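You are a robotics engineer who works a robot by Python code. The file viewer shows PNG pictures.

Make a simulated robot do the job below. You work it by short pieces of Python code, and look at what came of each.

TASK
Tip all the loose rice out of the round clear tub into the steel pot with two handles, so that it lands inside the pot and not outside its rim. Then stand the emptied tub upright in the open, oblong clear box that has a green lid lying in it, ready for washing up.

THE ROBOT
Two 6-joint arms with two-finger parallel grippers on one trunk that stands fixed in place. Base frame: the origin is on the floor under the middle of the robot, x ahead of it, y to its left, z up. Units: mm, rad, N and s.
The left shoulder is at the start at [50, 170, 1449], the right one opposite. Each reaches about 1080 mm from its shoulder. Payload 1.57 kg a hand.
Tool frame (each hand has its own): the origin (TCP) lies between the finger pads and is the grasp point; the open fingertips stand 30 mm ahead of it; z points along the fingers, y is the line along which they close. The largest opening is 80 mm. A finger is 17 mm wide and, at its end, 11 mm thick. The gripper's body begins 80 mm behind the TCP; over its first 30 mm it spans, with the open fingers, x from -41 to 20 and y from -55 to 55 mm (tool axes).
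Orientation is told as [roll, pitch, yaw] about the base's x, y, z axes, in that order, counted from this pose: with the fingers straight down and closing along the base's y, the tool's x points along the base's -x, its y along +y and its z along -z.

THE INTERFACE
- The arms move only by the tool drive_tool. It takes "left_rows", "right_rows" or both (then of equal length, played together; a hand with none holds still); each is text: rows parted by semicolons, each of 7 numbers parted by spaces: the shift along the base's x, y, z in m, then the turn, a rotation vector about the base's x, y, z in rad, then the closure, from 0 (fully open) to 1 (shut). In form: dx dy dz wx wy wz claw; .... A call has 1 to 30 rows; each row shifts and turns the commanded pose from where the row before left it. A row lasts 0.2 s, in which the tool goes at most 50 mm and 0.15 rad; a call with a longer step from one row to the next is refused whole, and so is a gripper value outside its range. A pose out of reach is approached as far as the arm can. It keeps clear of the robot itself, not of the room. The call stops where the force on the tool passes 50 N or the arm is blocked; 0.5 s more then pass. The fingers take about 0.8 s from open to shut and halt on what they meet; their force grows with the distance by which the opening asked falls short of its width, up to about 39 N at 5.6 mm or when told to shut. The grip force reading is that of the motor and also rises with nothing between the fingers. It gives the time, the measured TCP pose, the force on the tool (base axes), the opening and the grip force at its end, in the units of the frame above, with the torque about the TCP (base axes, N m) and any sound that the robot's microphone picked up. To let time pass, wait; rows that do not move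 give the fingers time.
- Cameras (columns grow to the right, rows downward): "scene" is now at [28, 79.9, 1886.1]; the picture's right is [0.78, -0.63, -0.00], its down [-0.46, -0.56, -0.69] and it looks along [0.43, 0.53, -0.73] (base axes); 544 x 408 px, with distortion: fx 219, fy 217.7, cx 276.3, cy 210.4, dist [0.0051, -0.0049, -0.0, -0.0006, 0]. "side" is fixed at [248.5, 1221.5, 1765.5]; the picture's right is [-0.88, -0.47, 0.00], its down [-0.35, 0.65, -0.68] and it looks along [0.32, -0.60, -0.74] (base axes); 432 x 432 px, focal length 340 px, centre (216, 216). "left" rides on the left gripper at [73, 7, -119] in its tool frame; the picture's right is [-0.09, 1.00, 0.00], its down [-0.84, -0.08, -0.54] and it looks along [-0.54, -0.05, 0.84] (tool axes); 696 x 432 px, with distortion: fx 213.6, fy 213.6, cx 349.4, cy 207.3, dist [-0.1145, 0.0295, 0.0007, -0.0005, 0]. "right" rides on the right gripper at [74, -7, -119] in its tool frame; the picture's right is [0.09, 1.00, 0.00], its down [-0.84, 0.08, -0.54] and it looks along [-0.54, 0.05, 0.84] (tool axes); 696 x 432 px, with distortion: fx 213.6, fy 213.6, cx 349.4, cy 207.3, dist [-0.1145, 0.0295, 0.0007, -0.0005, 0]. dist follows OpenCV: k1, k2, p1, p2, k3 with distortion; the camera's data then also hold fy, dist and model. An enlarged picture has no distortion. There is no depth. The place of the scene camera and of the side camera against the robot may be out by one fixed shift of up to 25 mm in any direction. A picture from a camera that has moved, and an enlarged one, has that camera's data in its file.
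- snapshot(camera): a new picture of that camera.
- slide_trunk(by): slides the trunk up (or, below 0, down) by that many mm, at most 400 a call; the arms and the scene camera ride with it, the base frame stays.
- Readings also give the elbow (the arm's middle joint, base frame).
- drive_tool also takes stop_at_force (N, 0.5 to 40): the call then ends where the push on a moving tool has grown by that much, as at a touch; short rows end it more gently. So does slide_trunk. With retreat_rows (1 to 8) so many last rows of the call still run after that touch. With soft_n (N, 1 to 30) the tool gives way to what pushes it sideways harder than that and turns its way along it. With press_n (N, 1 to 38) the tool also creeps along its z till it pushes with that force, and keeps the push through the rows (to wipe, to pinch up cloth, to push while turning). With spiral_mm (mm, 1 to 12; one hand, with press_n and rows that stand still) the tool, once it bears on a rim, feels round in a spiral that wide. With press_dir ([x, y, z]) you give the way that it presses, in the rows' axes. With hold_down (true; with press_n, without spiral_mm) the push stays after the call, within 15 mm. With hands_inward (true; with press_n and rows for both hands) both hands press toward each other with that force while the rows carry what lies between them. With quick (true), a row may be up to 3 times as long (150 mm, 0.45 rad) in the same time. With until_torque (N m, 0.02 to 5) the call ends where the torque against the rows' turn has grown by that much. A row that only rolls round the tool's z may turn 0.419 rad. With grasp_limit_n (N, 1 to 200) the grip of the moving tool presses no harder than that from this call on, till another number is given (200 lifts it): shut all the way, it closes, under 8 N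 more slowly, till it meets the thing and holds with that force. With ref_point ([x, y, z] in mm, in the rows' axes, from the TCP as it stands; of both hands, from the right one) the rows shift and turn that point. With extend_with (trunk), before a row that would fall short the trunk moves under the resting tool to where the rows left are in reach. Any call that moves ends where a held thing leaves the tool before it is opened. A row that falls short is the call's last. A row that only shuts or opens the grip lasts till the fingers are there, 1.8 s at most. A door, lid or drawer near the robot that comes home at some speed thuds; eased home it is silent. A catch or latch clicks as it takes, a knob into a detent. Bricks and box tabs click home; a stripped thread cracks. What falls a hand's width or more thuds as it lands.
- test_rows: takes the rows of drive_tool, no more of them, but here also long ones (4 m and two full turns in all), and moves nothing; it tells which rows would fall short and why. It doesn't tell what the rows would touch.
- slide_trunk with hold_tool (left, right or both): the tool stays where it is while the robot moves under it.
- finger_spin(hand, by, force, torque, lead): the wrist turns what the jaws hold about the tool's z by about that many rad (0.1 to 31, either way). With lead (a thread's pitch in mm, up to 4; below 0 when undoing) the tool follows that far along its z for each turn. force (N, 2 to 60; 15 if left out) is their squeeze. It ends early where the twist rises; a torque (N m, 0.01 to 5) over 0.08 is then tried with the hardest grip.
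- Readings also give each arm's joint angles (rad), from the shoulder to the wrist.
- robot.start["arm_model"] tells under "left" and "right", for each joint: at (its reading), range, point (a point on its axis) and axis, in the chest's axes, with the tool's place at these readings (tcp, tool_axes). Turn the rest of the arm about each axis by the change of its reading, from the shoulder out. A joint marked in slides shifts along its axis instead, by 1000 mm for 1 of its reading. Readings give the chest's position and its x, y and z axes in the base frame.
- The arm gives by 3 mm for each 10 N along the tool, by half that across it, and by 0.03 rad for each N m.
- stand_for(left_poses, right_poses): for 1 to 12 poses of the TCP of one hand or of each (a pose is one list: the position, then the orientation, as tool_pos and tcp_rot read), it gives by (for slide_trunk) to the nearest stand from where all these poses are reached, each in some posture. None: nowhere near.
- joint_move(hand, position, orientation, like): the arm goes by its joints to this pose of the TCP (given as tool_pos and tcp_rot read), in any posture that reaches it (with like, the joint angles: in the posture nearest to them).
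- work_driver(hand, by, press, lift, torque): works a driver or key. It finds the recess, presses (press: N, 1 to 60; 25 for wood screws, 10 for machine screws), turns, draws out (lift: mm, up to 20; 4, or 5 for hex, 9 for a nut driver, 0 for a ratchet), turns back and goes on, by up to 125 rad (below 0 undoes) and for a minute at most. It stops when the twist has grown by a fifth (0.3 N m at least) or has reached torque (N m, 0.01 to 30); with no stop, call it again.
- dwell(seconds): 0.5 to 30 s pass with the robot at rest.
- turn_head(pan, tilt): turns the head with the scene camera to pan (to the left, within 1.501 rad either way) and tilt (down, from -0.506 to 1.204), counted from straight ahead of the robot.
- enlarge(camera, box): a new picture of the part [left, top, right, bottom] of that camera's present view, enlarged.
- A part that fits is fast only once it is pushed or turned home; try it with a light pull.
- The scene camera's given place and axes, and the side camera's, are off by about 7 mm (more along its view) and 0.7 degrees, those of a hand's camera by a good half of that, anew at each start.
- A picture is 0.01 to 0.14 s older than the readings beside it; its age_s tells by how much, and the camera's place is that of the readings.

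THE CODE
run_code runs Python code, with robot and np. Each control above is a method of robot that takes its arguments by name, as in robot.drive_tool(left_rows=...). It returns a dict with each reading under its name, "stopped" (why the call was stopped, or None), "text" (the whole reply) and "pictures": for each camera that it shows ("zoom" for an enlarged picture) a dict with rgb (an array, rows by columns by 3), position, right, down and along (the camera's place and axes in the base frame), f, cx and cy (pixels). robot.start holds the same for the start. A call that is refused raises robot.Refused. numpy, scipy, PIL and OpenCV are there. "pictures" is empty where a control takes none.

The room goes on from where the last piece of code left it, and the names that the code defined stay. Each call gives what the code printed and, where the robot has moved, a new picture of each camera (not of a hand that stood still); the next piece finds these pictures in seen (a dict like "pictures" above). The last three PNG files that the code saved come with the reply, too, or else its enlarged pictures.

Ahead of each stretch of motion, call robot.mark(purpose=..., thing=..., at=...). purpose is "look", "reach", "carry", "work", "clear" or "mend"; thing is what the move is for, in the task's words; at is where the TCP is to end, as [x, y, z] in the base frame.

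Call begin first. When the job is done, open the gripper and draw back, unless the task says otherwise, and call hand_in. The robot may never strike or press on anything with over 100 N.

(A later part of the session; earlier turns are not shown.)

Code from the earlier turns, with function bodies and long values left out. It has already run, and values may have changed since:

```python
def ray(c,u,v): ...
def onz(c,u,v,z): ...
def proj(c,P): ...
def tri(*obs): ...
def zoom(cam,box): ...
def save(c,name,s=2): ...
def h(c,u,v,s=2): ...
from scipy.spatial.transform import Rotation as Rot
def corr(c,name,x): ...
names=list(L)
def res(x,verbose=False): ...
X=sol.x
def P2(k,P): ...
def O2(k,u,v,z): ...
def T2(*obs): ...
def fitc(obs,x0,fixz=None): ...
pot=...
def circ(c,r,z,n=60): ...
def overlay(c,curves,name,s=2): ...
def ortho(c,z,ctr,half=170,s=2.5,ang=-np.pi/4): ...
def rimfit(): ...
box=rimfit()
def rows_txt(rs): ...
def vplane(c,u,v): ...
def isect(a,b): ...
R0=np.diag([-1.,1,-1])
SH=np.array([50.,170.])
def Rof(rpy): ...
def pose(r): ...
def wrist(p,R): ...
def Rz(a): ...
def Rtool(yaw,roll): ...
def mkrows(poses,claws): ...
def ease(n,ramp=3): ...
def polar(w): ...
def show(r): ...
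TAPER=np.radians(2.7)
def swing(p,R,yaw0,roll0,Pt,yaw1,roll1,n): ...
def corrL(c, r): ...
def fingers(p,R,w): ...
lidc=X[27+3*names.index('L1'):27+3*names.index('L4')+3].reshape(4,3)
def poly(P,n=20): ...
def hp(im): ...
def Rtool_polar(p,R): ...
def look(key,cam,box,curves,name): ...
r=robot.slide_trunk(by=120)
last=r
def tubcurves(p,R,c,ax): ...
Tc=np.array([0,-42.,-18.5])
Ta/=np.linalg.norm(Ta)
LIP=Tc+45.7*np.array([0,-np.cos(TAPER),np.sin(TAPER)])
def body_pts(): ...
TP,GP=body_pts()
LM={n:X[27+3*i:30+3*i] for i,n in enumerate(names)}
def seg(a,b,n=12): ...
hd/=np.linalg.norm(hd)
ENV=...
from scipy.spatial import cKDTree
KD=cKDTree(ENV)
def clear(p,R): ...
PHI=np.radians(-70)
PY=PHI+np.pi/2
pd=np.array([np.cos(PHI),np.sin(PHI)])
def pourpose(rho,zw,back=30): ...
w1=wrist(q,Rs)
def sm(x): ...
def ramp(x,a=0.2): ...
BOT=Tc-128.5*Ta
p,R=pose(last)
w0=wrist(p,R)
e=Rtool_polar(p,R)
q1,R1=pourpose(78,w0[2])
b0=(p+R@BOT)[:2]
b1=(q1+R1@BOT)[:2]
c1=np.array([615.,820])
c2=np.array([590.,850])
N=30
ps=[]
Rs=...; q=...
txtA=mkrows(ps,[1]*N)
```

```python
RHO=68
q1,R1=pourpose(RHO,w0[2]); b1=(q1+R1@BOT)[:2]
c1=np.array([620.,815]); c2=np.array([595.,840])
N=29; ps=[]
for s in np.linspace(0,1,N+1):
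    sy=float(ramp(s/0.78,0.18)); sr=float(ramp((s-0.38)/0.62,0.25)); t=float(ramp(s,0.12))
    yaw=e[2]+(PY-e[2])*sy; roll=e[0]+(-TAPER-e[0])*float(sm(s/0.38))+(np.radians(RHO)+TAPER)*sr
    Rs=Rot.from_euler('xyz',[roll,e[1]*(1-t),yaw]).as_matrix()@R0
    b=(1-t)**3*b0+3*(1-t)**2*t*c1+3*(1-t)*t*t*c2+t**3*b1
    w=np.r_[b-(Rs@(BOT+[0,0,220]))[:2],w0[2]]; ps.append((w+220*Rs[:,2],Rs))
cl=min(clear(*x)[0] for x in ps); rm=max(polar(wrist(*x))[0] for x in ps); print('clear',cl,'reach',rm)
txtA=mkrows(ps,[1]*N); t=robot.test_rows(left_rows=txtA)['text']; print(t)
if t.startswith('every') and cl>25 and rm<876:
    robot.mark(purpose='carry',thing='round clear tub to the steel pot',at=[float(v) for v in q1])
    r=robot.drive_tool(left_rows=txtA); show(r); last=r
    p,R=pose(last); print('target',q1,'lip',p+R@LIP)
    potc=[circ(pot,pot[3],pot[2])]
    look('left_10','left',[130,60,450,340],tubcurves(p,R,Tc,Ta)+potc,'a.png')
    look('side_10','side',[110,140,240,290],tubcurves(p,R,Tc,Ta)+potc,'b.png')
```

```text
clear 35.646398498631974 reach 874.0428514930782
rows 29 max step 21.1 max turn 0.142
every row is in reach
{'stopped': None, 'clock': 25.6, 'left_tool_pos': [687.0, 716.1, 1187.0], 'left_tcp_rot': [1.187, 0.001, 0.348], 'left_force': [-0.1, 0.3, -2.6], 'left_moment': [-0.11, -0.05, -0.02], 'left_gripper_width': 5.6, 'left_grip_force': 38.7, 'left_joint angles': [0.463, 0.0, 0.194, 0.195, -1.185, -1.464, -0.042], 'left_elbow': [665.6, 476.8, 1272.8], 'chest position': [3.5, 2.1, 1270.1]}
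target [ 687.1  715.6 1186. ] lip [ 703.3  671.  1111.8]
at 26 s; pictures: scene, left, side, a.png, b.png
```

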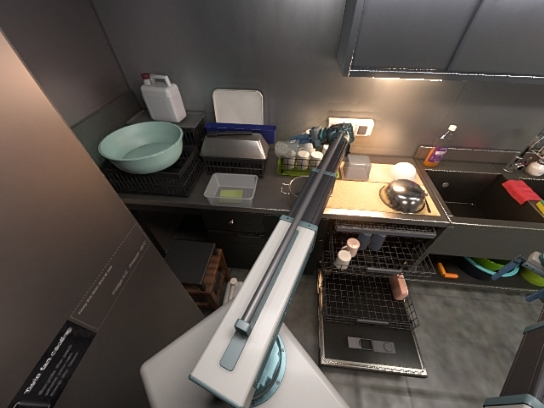

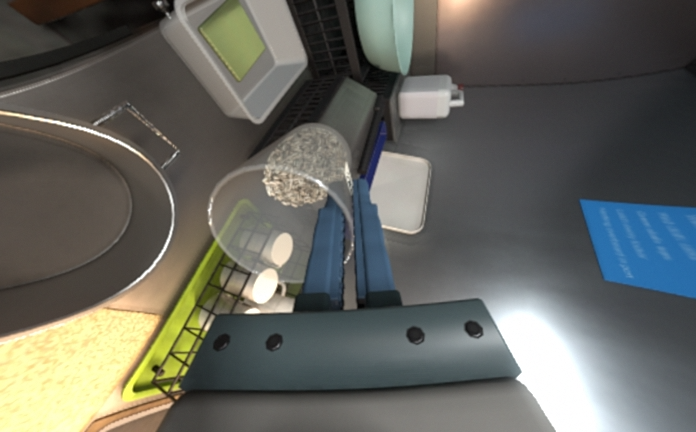

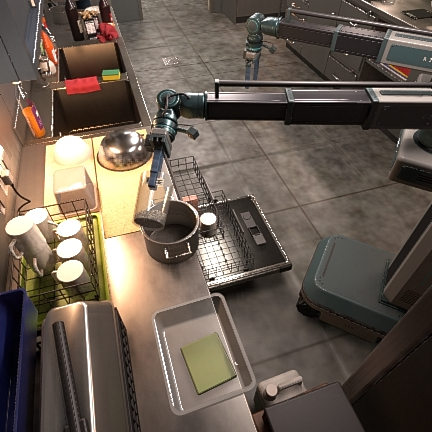

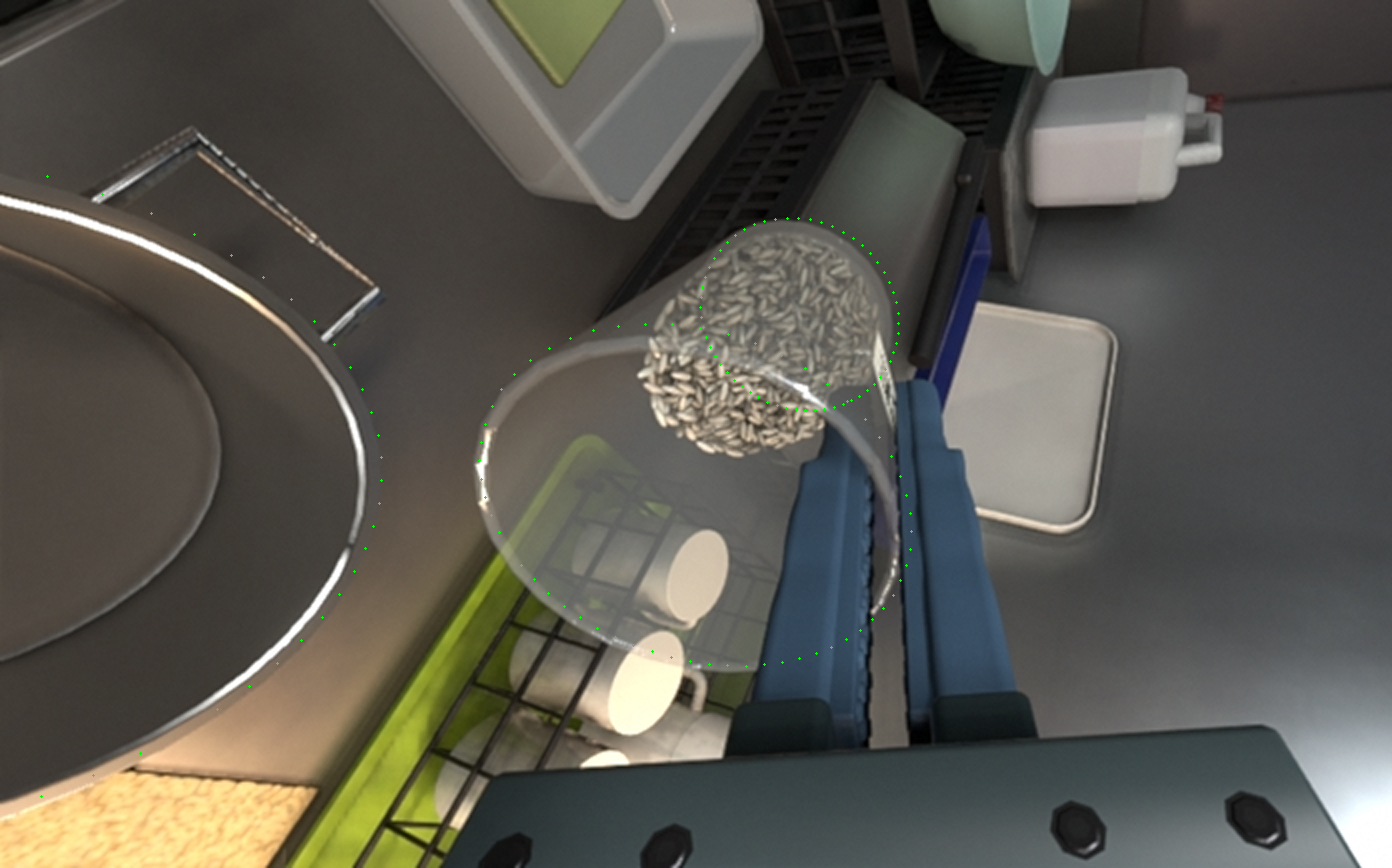

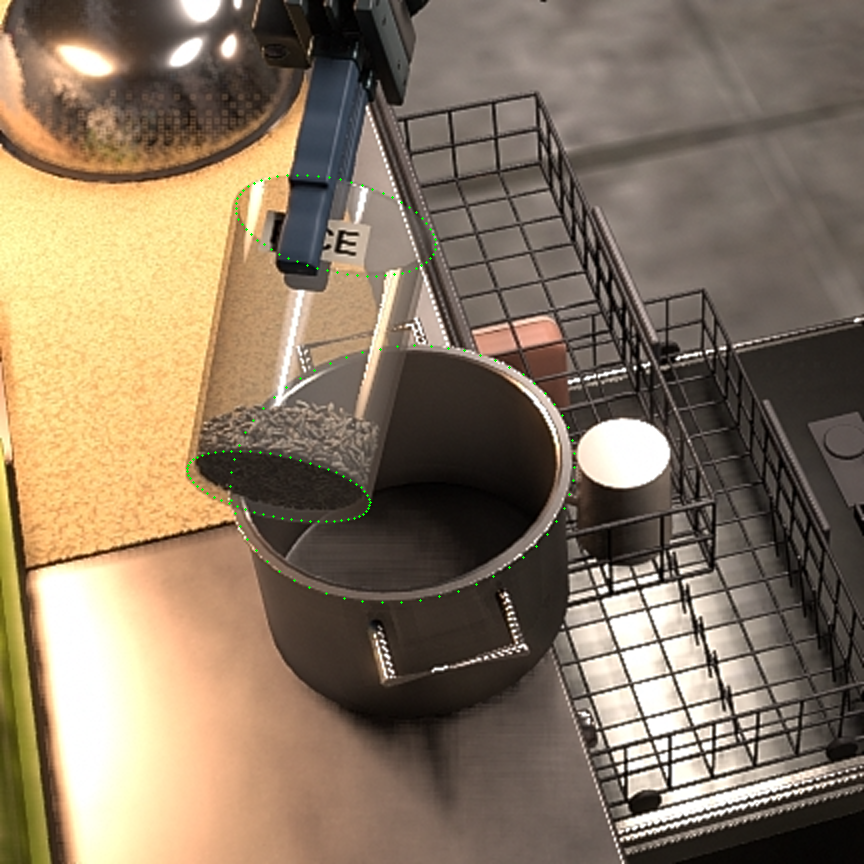

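```python
def pourrows(rho0,rho1,n,back0=30,back1=30,rampn=2):
    p,R=pose(last); zw=wrist(p,R)[2]
    ps=[pourpose(rho0+(rho1-rho0)*s,zw,back0+(back1-back0)*s) for s in ease(n,rampn)]
    print('start offset',ps[0][0]-p,'clear',np.min([clear(*x) for x in ps],0))
    return mkrows(ps,[1]*n),ps[-1]
txt,(q1,R1)=pourrows(68,92,6)
dz=957-(q1+R1@LIP)[2]; print(dz,clear(q1+[0,0,dz],R1))
t=robot.test_rows(left_rows=txt)['text']; print(t)
if t.startswith('every'):
    robot.mark(purpose='work',thing='tip the rice into the steel pot',at=[float(v) for v in q1+[0,0,dz]])
    r=robot.drive_tool(left_rows=txt); show(r); last=r
    if not r['stopped']:
        p,R=pose(last); dz=957-(p+R@LIP)[2]
        r=robot.slide_trunk(by=float(dz)); show(r); last=r
    p,R=pose(last); print('lip',p+R@LIP,clear(p,R))
    look('left_11','left',[30,60,400,380],tubcurves(p,R,Tc,Ta)+potc,'a.png')
    look('side_11','side',[120,160,240,290],tubcurves(p,R,Tc,Ta)+potc,'b.png')
```

```text
start offset [ 0.1 -0.5 -0. ] clear [145.4 236. ]
rows 6 max step 22.3 max turn 0.095
-231.88899063802705 (np.float64(23.76268898710119), np.float64(52.863917351275376))
every row is in reach
{'stopped': None, 'clock': 27.7, 'left_tool_pos': [700.1, 682.7, 1276.3], 'left_tcp_rot': [1.602, 0.003, 0.35], 'left_force': [-0.4, 0.6, -1.8], 'left_moment': [-0.08, -0.07, 0.0], 'left_gripper_width': 5.6, 'left_grip_force': 38.9, 'left_joint angles': [0.4, 0.0, 0.192, 0.192, -1.602, -1.52, 0.002], 'left_elbow': [680.7, 434.1, 1271.8], 'chest position': [3.5, 2.0, 1270.1]}
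{'stopped': None, 'clock': 30.8, 'left_tool_pos': [699.5, 681.9, 1045.9], 'left_tcp_rot': [1.602, 0.002, 0.35], 'left_force': [1.1, 0.1, -1.1], 'left_moment': [-0.11, -0.08, -0.01], 'left_gripper_width': 5.5, 'left_grip_force': 39.0, 'left_joint angles': [0.4, 0.0, 0.192, 0.194, -1.602, -1.52, 0.003], 'left_elbow': [679.5, 435.4, 1041.0], 'chest position': [0.9, 0.5, 1040.0]}
lip [704.  669.1 957.8] (np.float64(24.322922751060037), np.float64(53.96014360552678))
at 31 s; pictures: scene, right, left, side, a.png, b.png
```

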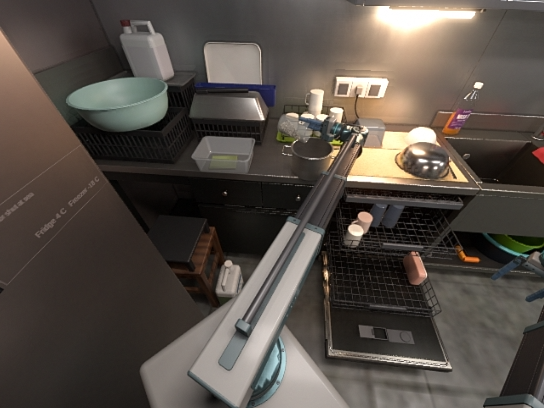

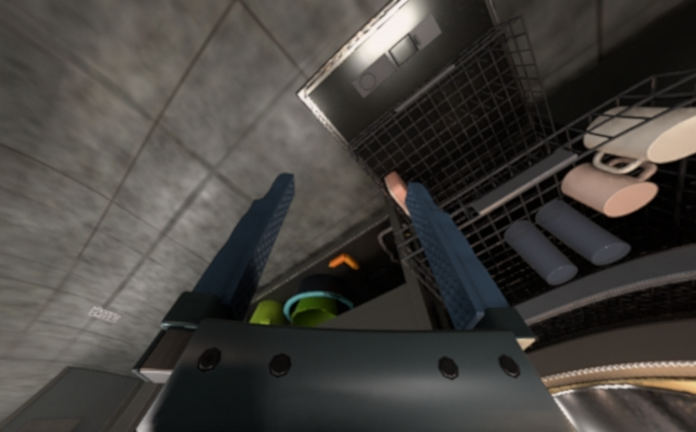

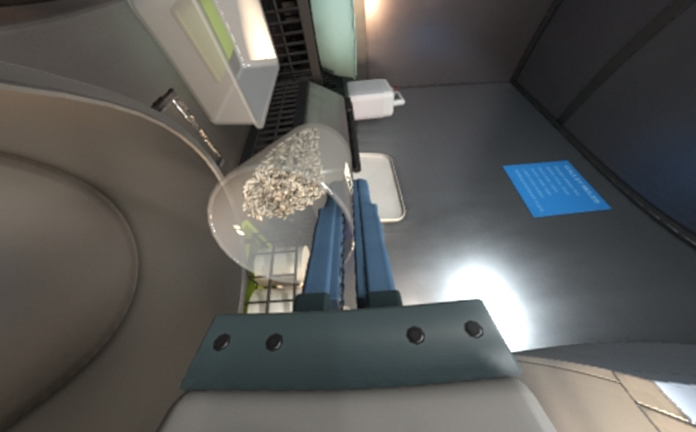

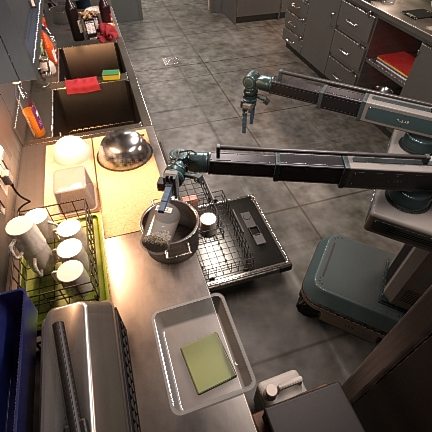

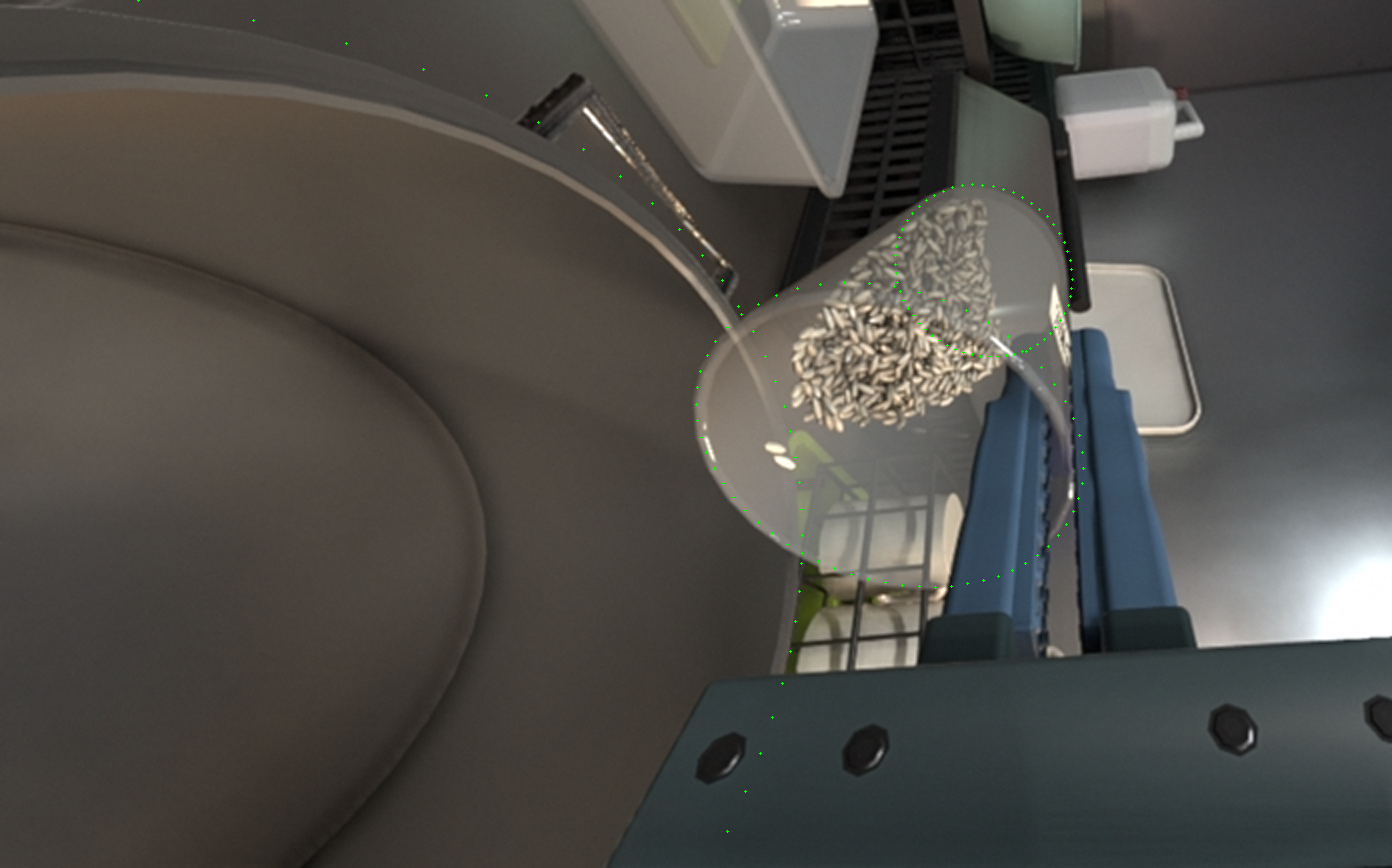

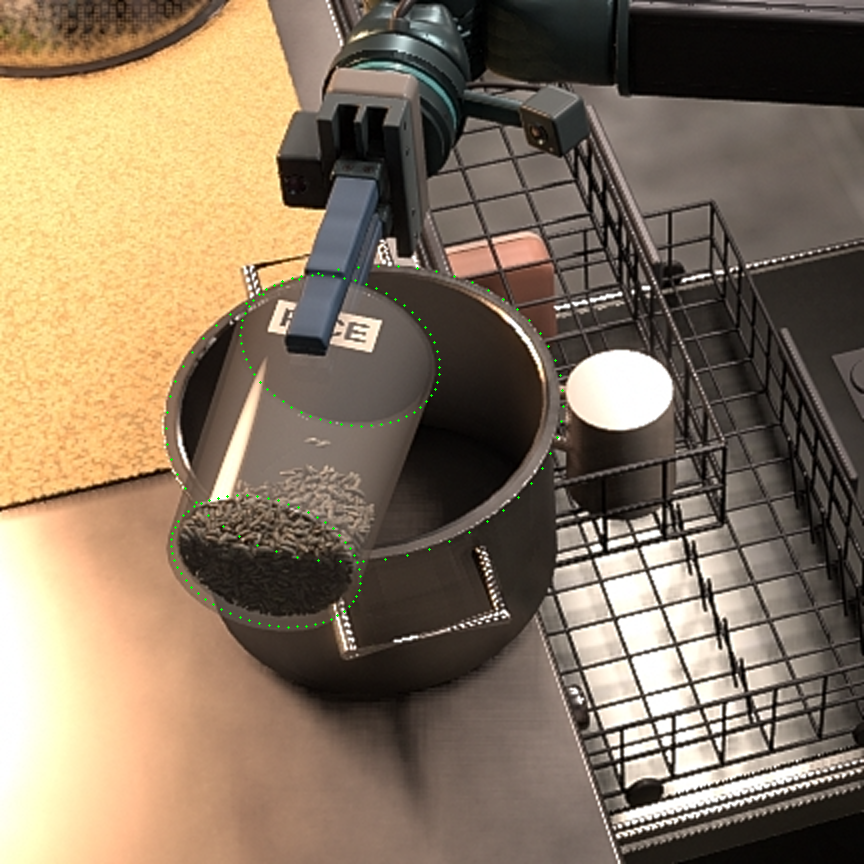

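```python
txt,(q1,R1)=pourrows(92,106,7)
zw=wrist(q1,R1)[2]; dz=988-zw; print(zw,dz,'lip',(q1+R1@LIP)[2]+dz-941,clear(q1+[0,0,dz],R1))
t=robot.test_rows(left_rows=txt)['text']; print(t)
if t.startswith('every'):
    robot.mark(purpose='work',thing='tip the rice into the steel pot',at=[float(v) for v in q1+[0,0,dz]])
    r=robot.drive_tool(left_rows=txt); show(r); last=r
    if not r['stopped']:
        r=robot.slide_trunk(by=float(dz)); show(r); last=r
    p,R=pose(last); print('lip',p+R@LIP,clear(p,R))
    look('left_12','left',[30,60,400,380],tubcurves(p,R,Tc,Ta)+potc,'a.png')
    look('side_12','side',[120,160,240,290],potc,'b.png')
    look('scene_12','scene',[270,90,390,180],potc,'c.png')
```

```text
start offset [-0.6  1.1  0.8] clear [25.3 54.4]
rows 7 max step 10.7 max turn 0.045
1039.0363195767557 -51.03631957675566 lip 18.88042627472248 (np.float64(38.87869817461552), np.float64(25.970886048658627))
every row is in reach
{'stopped': None, 'clock': 32.7, 'left_tool_pos': [706.5, 660.9, 1099.0], 'left_tcp_rot': [1.848, -0.001, 0.348], 'left_force': [0.2, 0.4, -1.0], 'left_moment': [-0.06, -0.02, 0.0], 'left_gripper_width': 5.6, 'left_grip_force': 39.4, 'left_joint angles': [0.382, 0.0, 0.192, 0.192, -1.848, -1.539, 0.012], 'left_elbow': [683.3, 425.4, 1040.2], 'chest position': [1.0, 0.5, 1040.0]}
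{'stopped': None, 'clock': 33.9, 'left_tool_pos': [707.8, 661.4, 1047.6], 'left_tcp_rot': [1.845, -0.002, 0.35], 'left_force': [0.4, 0.3, -1.2], 'left_moment': [-0.12, -0.04, 0.02], 'left_gripper_width': 5.6, 'left_grip_force': 38.3, 'left_joint angles': [0.382, 0.0, 0.192, 0.194, -1.847, -1.541, 0.012], 'left_elbow': [681.6, 425.7, 990.0], 'chest position': [2.7, 0.7, 989.2]}
lip [705.2 669.  958.8] (np.float64(38.2770988856546), np.float64(26.764232464563097))
at 35 s; pictures: scene, right, left, side, a.png, b.png, c.png
```

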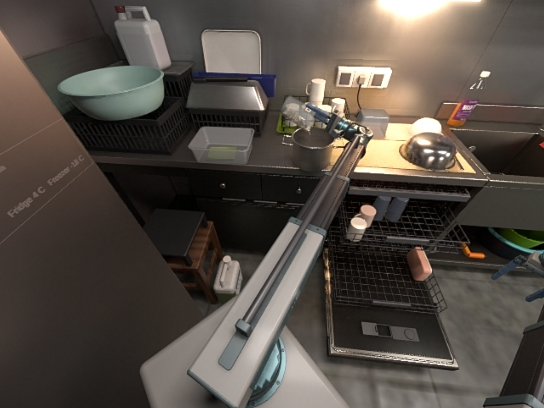

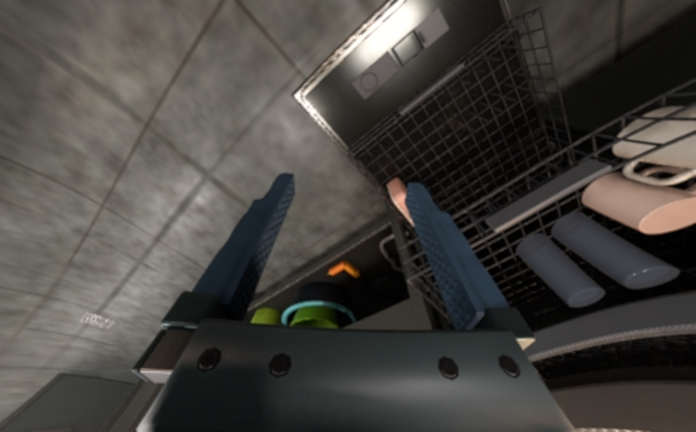

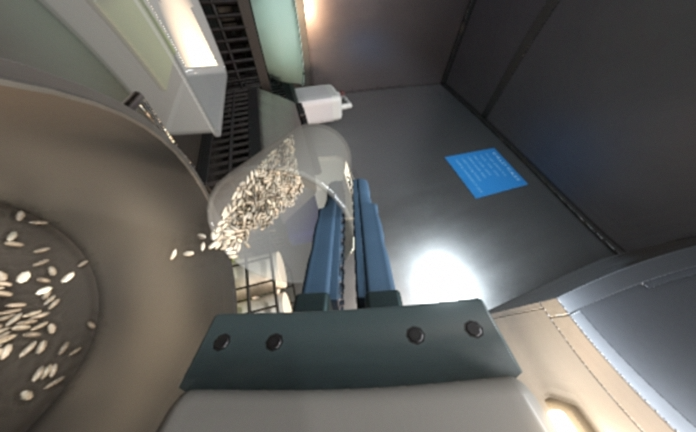

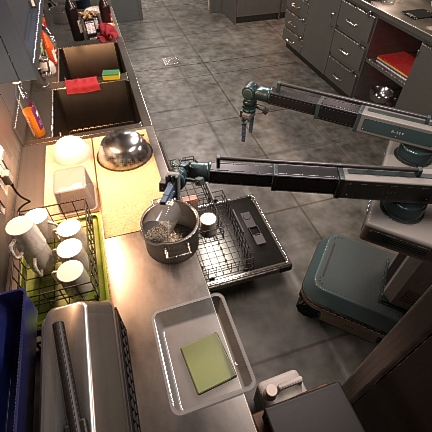

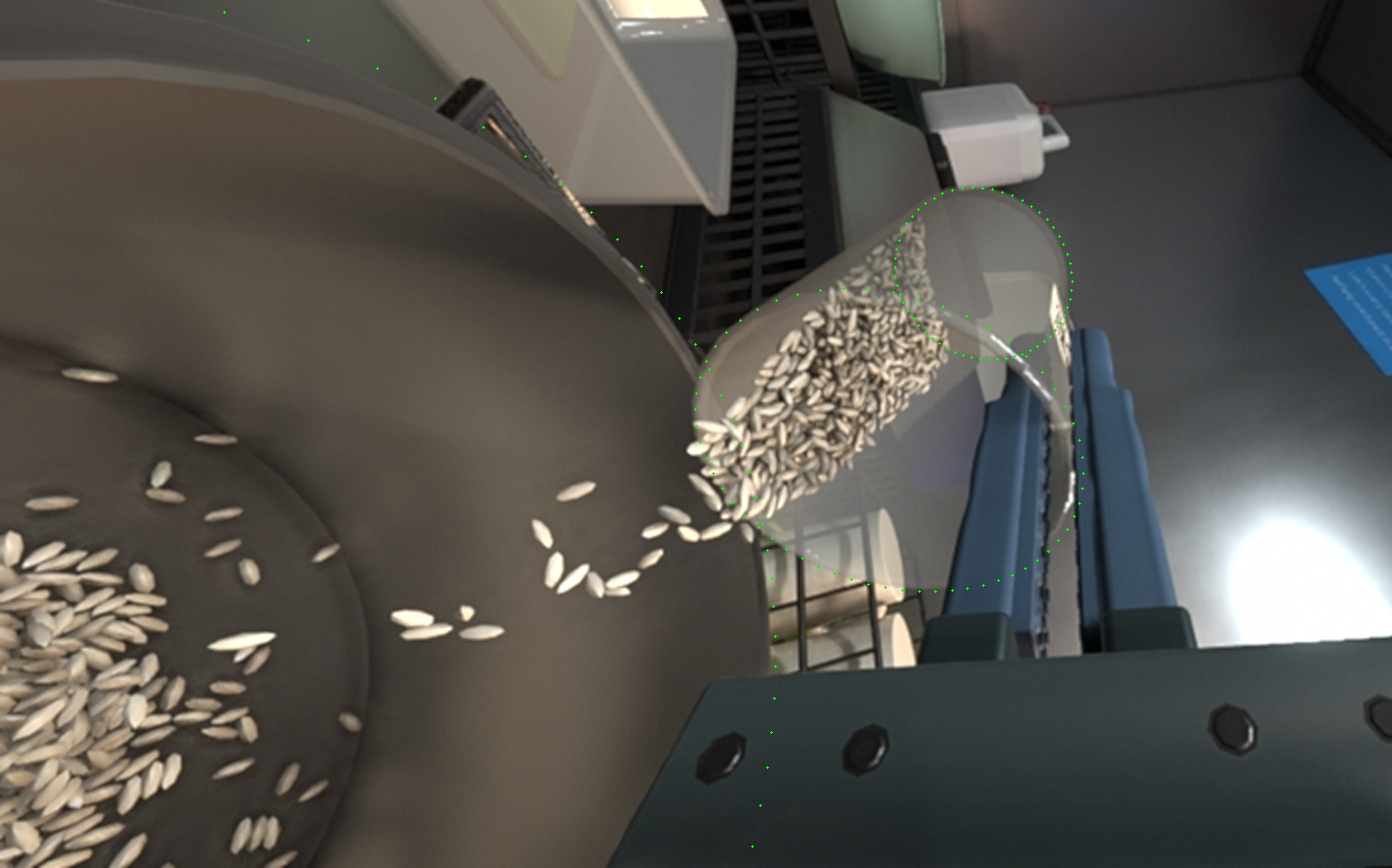

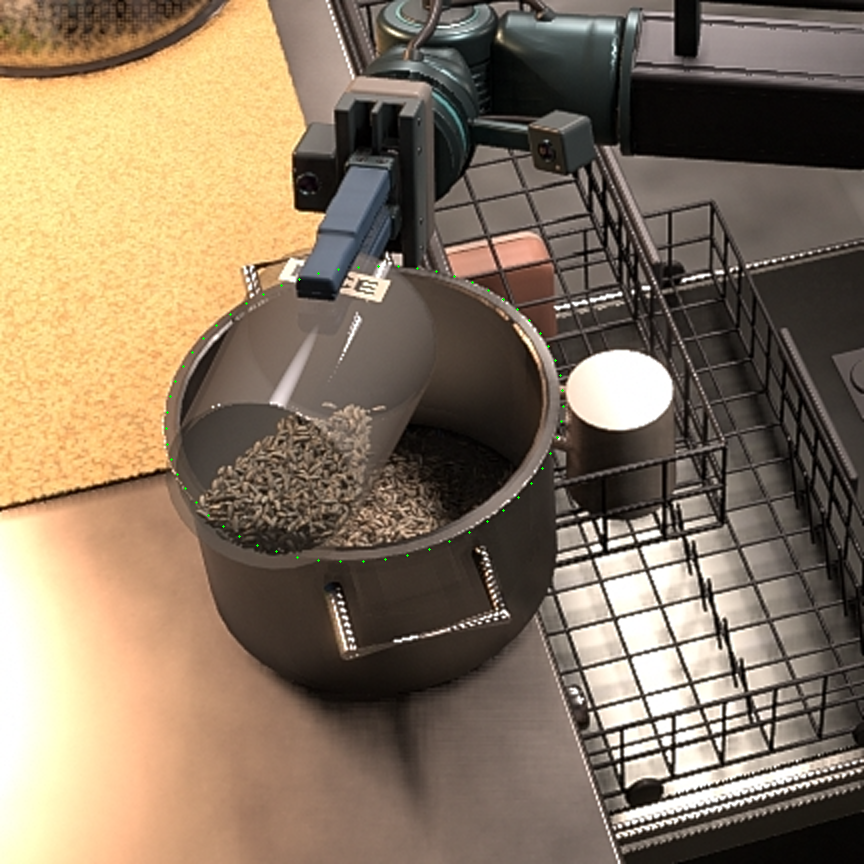

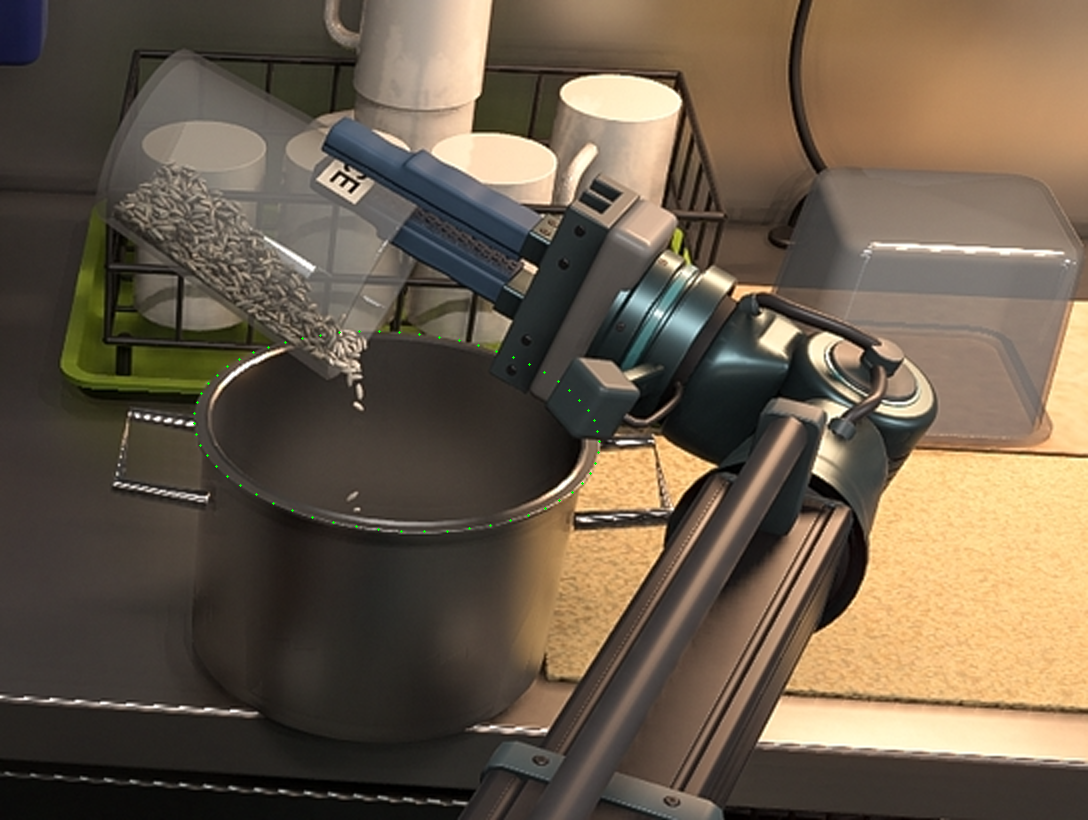

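```python
p,R=pose(last); zw=wrist(p,R)[2]
rh=np.r_[106,106+np.cumsum(np.r_[np.linspace(0.6,1.0,10),np.linspace(1.1,2.0,8),1.4,0.6,0,0,0])]; print(rh[-1])
ps=[pourpose(x,zw,30+(x-106)*0.15) for x in rh]
print('clear',np.min([clear(*x) for x in ps],0))
txt=mkrows(ps,[1]*(len(ps)-1)); t=robot.test_rows(left_rows=txt)['text']; print(t)
if t.startswith('every'):
    robot.mark(purpose='work',thing='tip the rice into the steel pot',at=[float(v) for v in ps[-1][0]])
    r=robot.drive_tool(left_rows=txt); show(r); last=r
    p,R=pose(last); print('lip',p+R@LIP,clear(p,R))
    look('left_13','left',[130,90,410,330],[],'a.png')
    look('side_13','side',[120,160,240,290],[],'b.png')
    look('scene_13','scene',[270,80,390,180],[],'c.png')
```

```text
128.4
clear [38.9 20.1]
rows 23 max step 6.7 max turn 0.035
every row is in reach
{'stopped': None, 'clock': 42.4, 'left_tool_pos': [717.1, 632.2, 1125.6], 'left_tcp_rot': [2.241, 0.002, 0.349], 'left_force': [0.7, 0.1, -1.0], 'left_mean force': [0.06, -0.03, -0.79], 'left_moment': [-0.02, -0.02, 0.0], 'left_gripper_width': 5.3, 'left_grip_force': 39.4, 'left_joint angles': [0.394, 0.0, 0.192, 0.192, -2.243, -1.536, 0.028], 'left_elbow': [684.1, 429.2, 990.5], 'chest position': [2.6, 0.6, 989.2]}
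lip [ 702.7  671.3 1046.8] (np.float64(120.170139014554), np.float64(22.193890853300267))
at 42 s; pictures: scene, left, side, a.png, b.png, c.png
```

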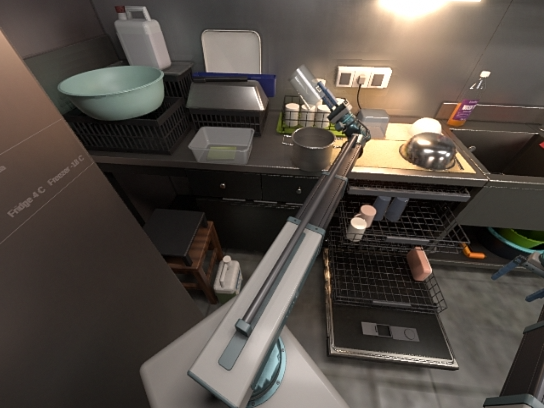

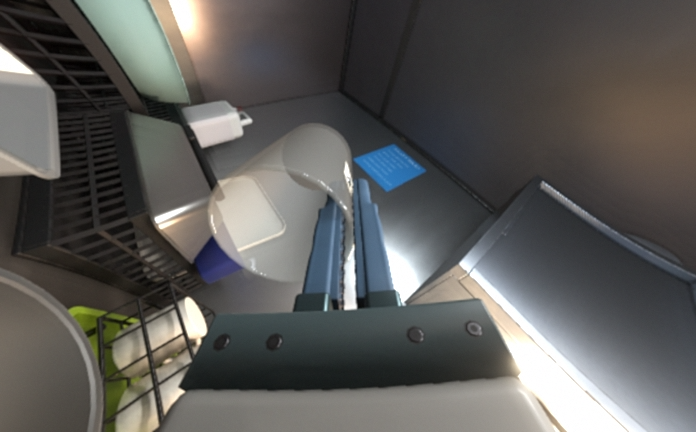

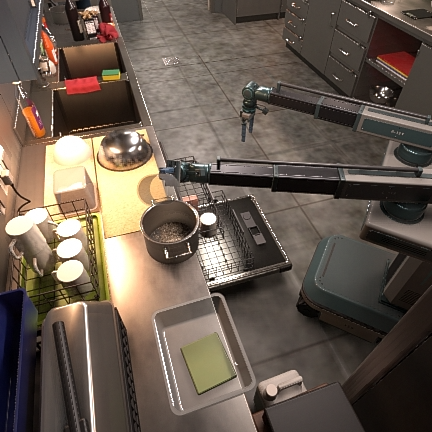

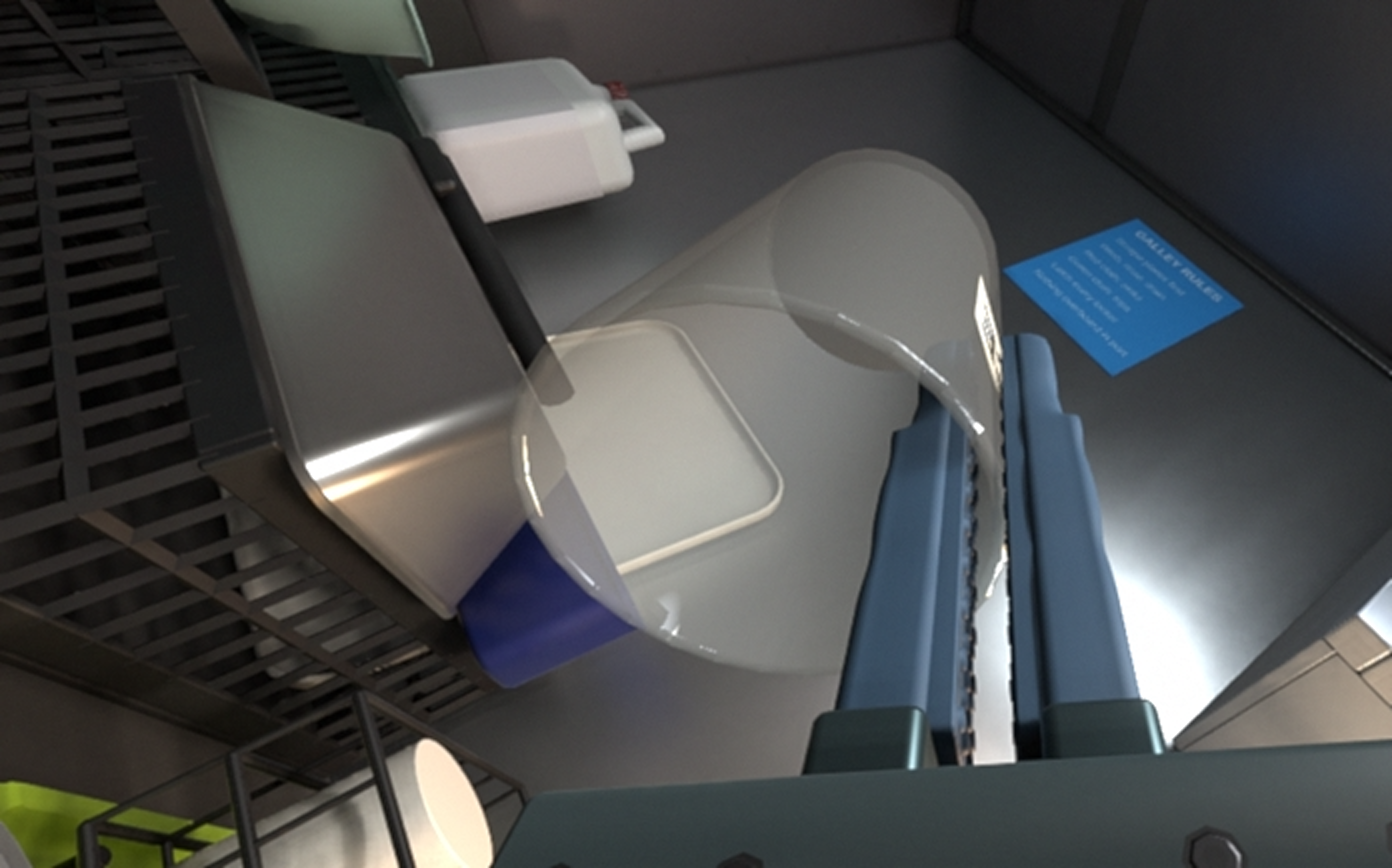

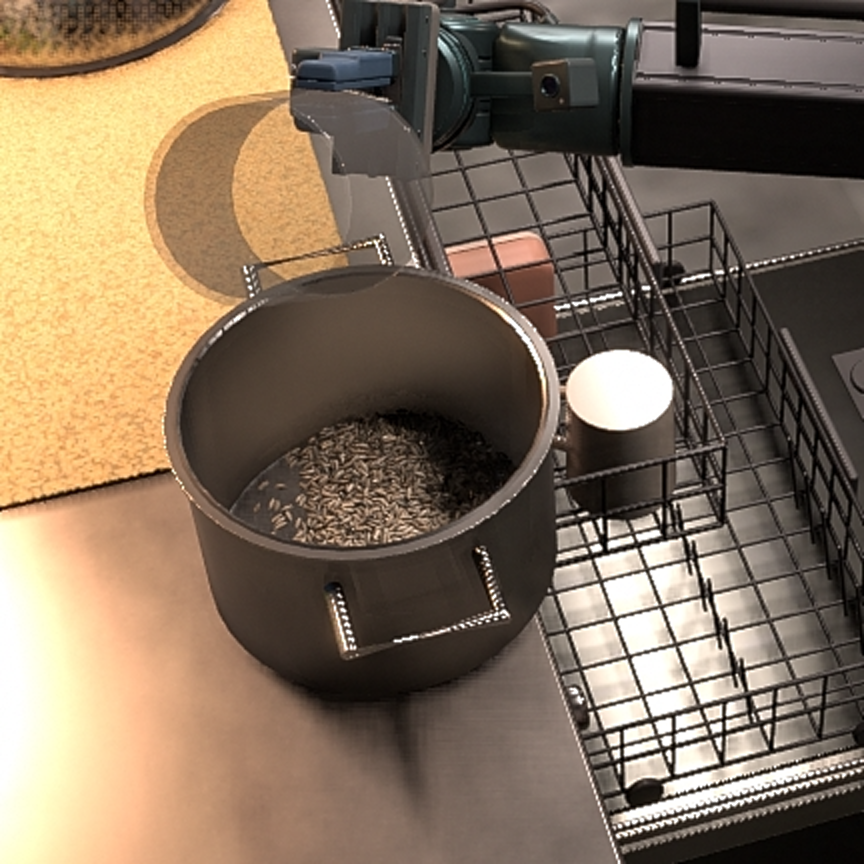

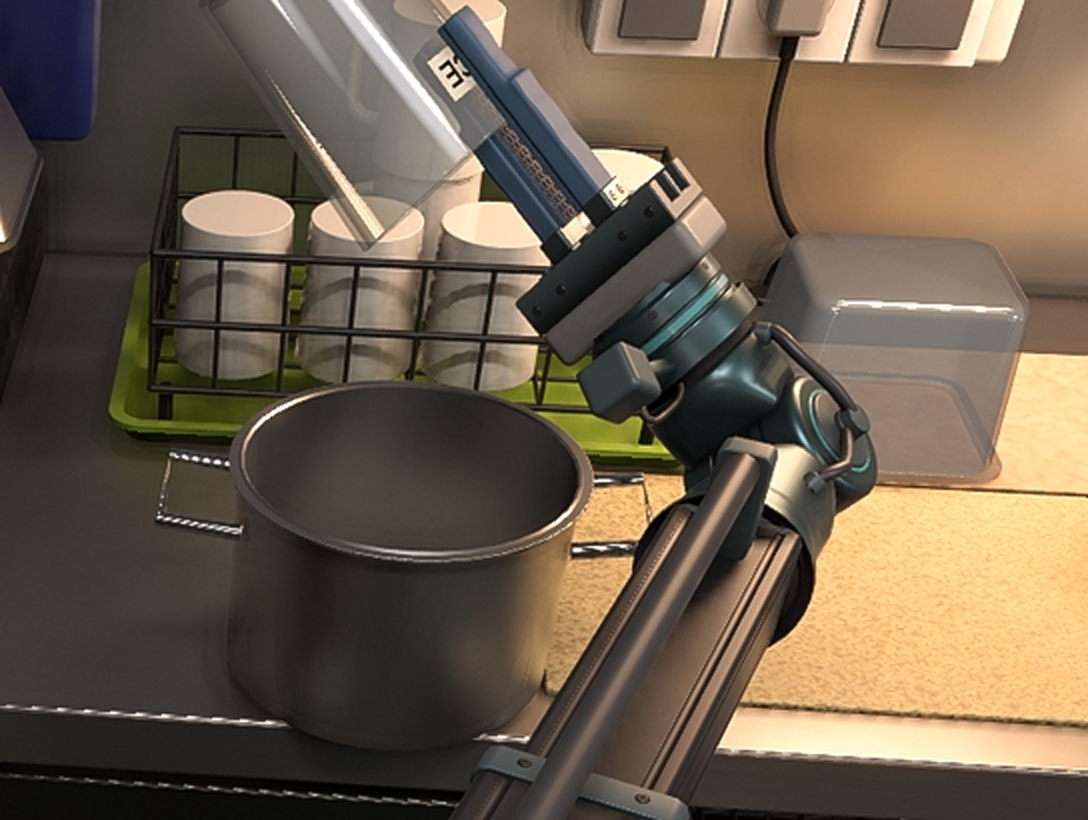

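```python
e1=np.array([np.cos(box[3]),np.sin(box[3]),0]); e2=np.array([-e1[1],e1[0],0]); bc=np.array([box[0],box[1],box[2]])
boxrim=poly(np.array([bc+a*box[4]*e1+b*box[5]*e2 for a,b in((1,1),(1,-1),(-1,-1),(-1,1))]),40)
look('side_14','side',[100,230,290,425],[boxrim,poly(lidc)]+potc,'a.png')
look('scene_14','scene',[180,110,300,190],[boxrim,poly(lidc)]+potc,'b.png')
LC=lidc.mean(0); print(LC)
ENV2=np.concatenate([ENV,boxrim]); KD=cKDTree(ENV2)
ZW=1278
YF=np.radians(62); RF=Rtool(YF,-TAPER); wF=np.r_[LC[:2]-(RF@(BOT+[0,0,220]))[:2],ZW]; print(polar(wF),np.degrees(polar(wF)[1]))
p,R=pose(last); e=Rtool_polar(p,R); w0=wrist(p,R); up=ZW-w0[2]; w0[2]=ZW
(r0,a0),(r1,a1)=polar(w0),polar(wF)
N=24; ps=[]
for s in np.linspace(0,1,N+1):
    sr=float(ramp(s/0.92,0.16)); sw=float(ramp((s-0.08)/0.92,0.25))
    Rs=Rtool(e[2]+(YF-e[2])*sw,e[0]+(-TAPER-e[0])*sr); rr=r0+(r1-r0)*sw; aa=a0+(a1-a0)*sw
    w=np.array([SH[0]+rr*np.cos(aa),SH[1]+rr*np.sin(aa),ZW]); ps.append((w+220*Rs[:,2],Rs))
for q,Rs in ps[::2]:
    print(q,'bot',q+Rs@BOT,'low %.0f'%((TP@Rs.T+q)[:,2].min()),np.array(clear(q,Rs)),'tilt %.0f'%np.degrees(np.arccos((Rs@Ta)[2])))
txtB=mkrows(ps,[1]*N); print(up,robot.test_rows(left_rows=txtB)['text'])
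```

```text
[417.9 938.2 837.1]
(np.float64(855.4545178413341), np.float64(1.1842843815862567)) 67.85449680815321
[ 716.8  632.1 1414.7] bot [ 679.8  734.  1454.7] low 1336 [398.9 284.5] tilt 131
[ 713.7  640.7 1402.3] bot [ 675.8  745.  1434.7] low 1321 [383.5 284.5] tilt 127
[ 698.8  673.9 1362.6] bot [ 657.5  781.5 1371.6] low 1275 [336.2 281.5] tilt 115
[ 670.1  723.5 1310.4] bot [ 624.1  827.8 1291. ] low 1221 [280.3 274.5] tilt 101
[ 627.   781.  1256.3] bot [ 576.7  874.  1209.7] low 1170 [233.9 274.7] tilt 87
[ 580.6  829.3 1203.5] bot [ 530.3  905.4 1132.4] low 1095 [190.7 248.9] tilt 73
[ 537.8  864.5 1155.2] bot [ 493.5  920.1 1064. ] low 1030 [137.4 239.7] tilt 59
[ 500.4  889.4 1114.3] bot [ 468.2  923.2 1008.6] low 981 [103.8 236.3] tilt 45
[ 468.7  907.5 1083.4] bot [454.1 920.3 969.4] low 949 [ 85.5 224. ] tilt 30
[ 442.   922.  1064.2] bot [449.2 916.7 949. ] low 938 [ 71.1 228.4] tilt 16
[ 418.6  935.9 1058.1] bot [446.5 918.6 947.3] low 944 [ 69.8 237.1] tilt 4
[ 394.6  950.2 1058.2] bot [430.6 930.4 950.2] low 950 [ 69.1 229.3] tilt 0
[ 381.6  957.5 1058.2] bot [417.9 938.2 950.2] low 950 [ 66.7 227.7] tilt 0
rows 24 max step 46.199999999999996 max turn 0.131
289.05176257379765 left hand would fall short: row 16, 17, 18, 19, 20, 21 (row 16: the arm is stretched; short by 21.0 mm and 0.14 rad; no clear posture reaches the last pose from here; with extend_with the robot looks for a place from which the rows are in reach)
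at 42 s; pictures: scene, side, a.png, b.png
```

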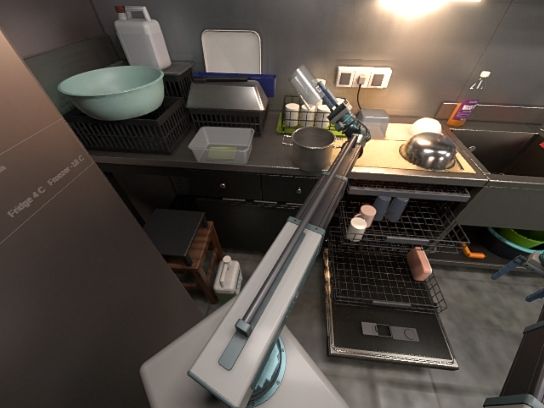

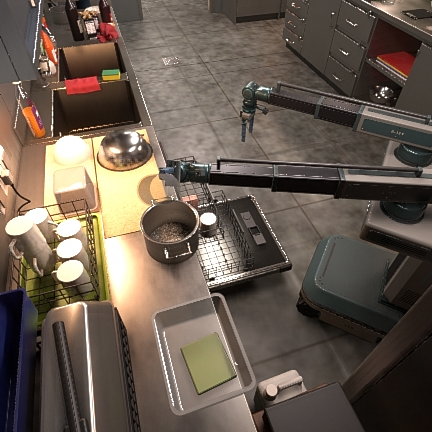

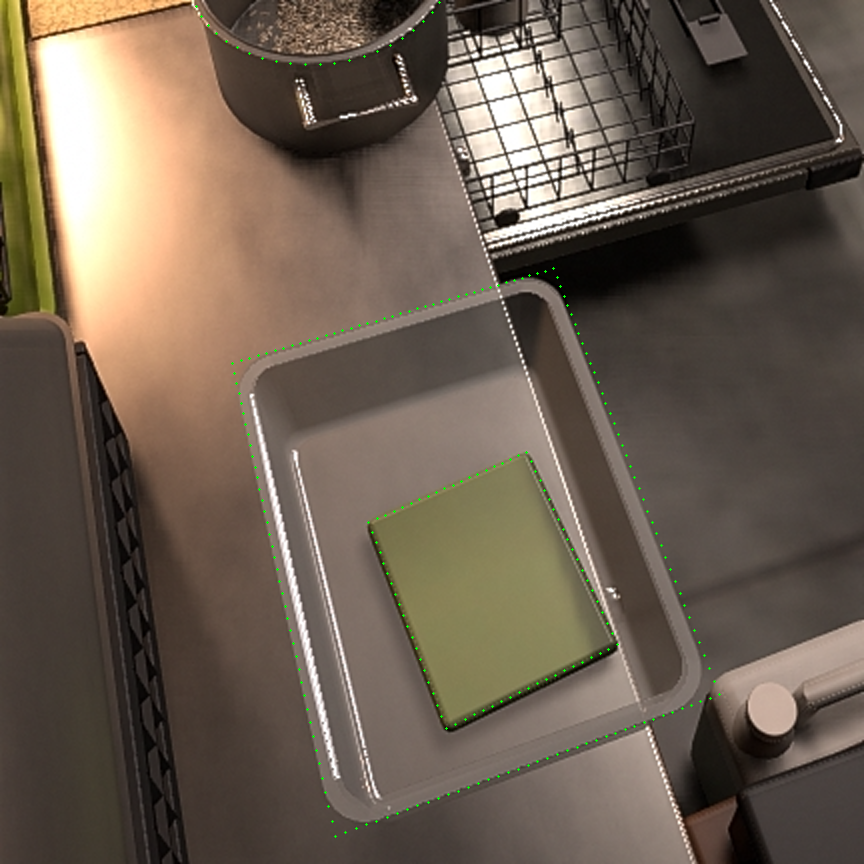

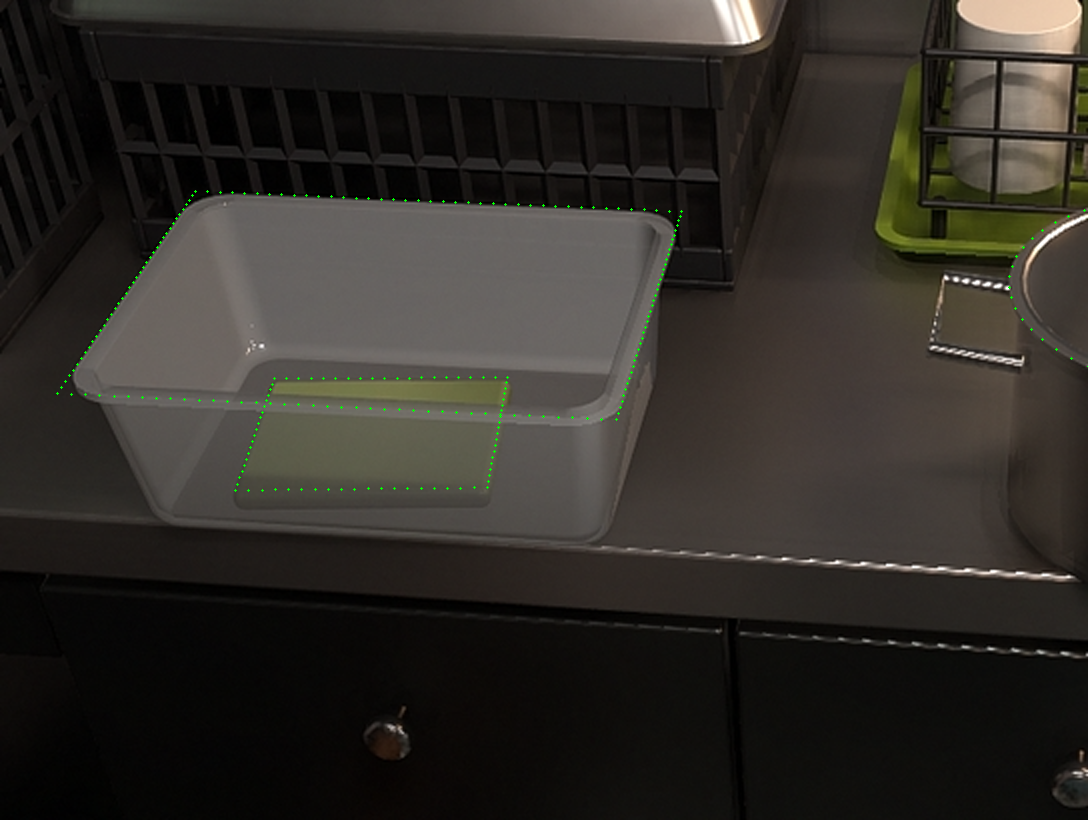

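```python
import io,contextlib
def carry(p,R,dz,N=24):
    e=Rtool_polar(p,R); w0=wrist(p,R); (r0,a0),(r1,a1)=polar(w0),polar(wF); ps=[]
    for s in np.linspace(0,1,N+1):
        sr=float(ramp(s/0.92,0.16)); sw=float(ramp((s-0.08)/0.92,0.25))
        Rs=Rot.from_euler('xyz',[e[0]+(-TAPER-e[0])*sr,e[1]*(1-sw),e[2]+(YF-e[2])*sw]).as_matrix()@R0; rr=r0+(r1-r0)*sw; aa=a0+(a1-a0)*sw
        w=np.array([SH[0]+rr*np.cos(aa),SH[1]+rr*np.sin(aa),w0[2]+dz*min(1,s*2)]); ps.append((w+220*Rs[:,2],Rs))
    with contextlib.redirect_stdout(io.StringIO()): txt=mkrows(ps,[1]*N)
    return txt,ps
p,R=pose(last)
for dz in (-4,-3,-2,-1,0,1,2,3,4):
    print(dz,robot.test_rows(left_rows=carry(p,R,dz)[0])['text'][:140])
```

```text
-4 every row is in reach
-3 every row is in reach
-2 every row is in reach
-1 every row is in reach
0 left hand would fall short: row 16, 17, 18, 19, 20, 21 (row 16: the arm is stretched; short by 21.0 mm and 0.14 rad; no clear posture reache
1 left hand would fall short: row 13, 15, 16, 17, 18, 19, 20, 21 (row 13: the arm can't take that pose from this posture; short by 20.0 mm and
2 left hand would fall short: row 12, 14, 15, 16, 17, 18, 19, 20, 21 (row 12: the arm can't take that pose from this posture; short by 33.0 mm
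3 left hand would fall short: row 10, 13, 14, 15, 16, 17, 18, 19, 20, 21 (row 10: the arm can't take that pose from this posture; short by 40.
4 left hand would fall short: row 8, 12, 14, 15, 16, 17, 18, 19, 20, 21 (row 8: the arm can't take that pose from this posture; short by 32.0
at 42 s; pictures: scene, side
```

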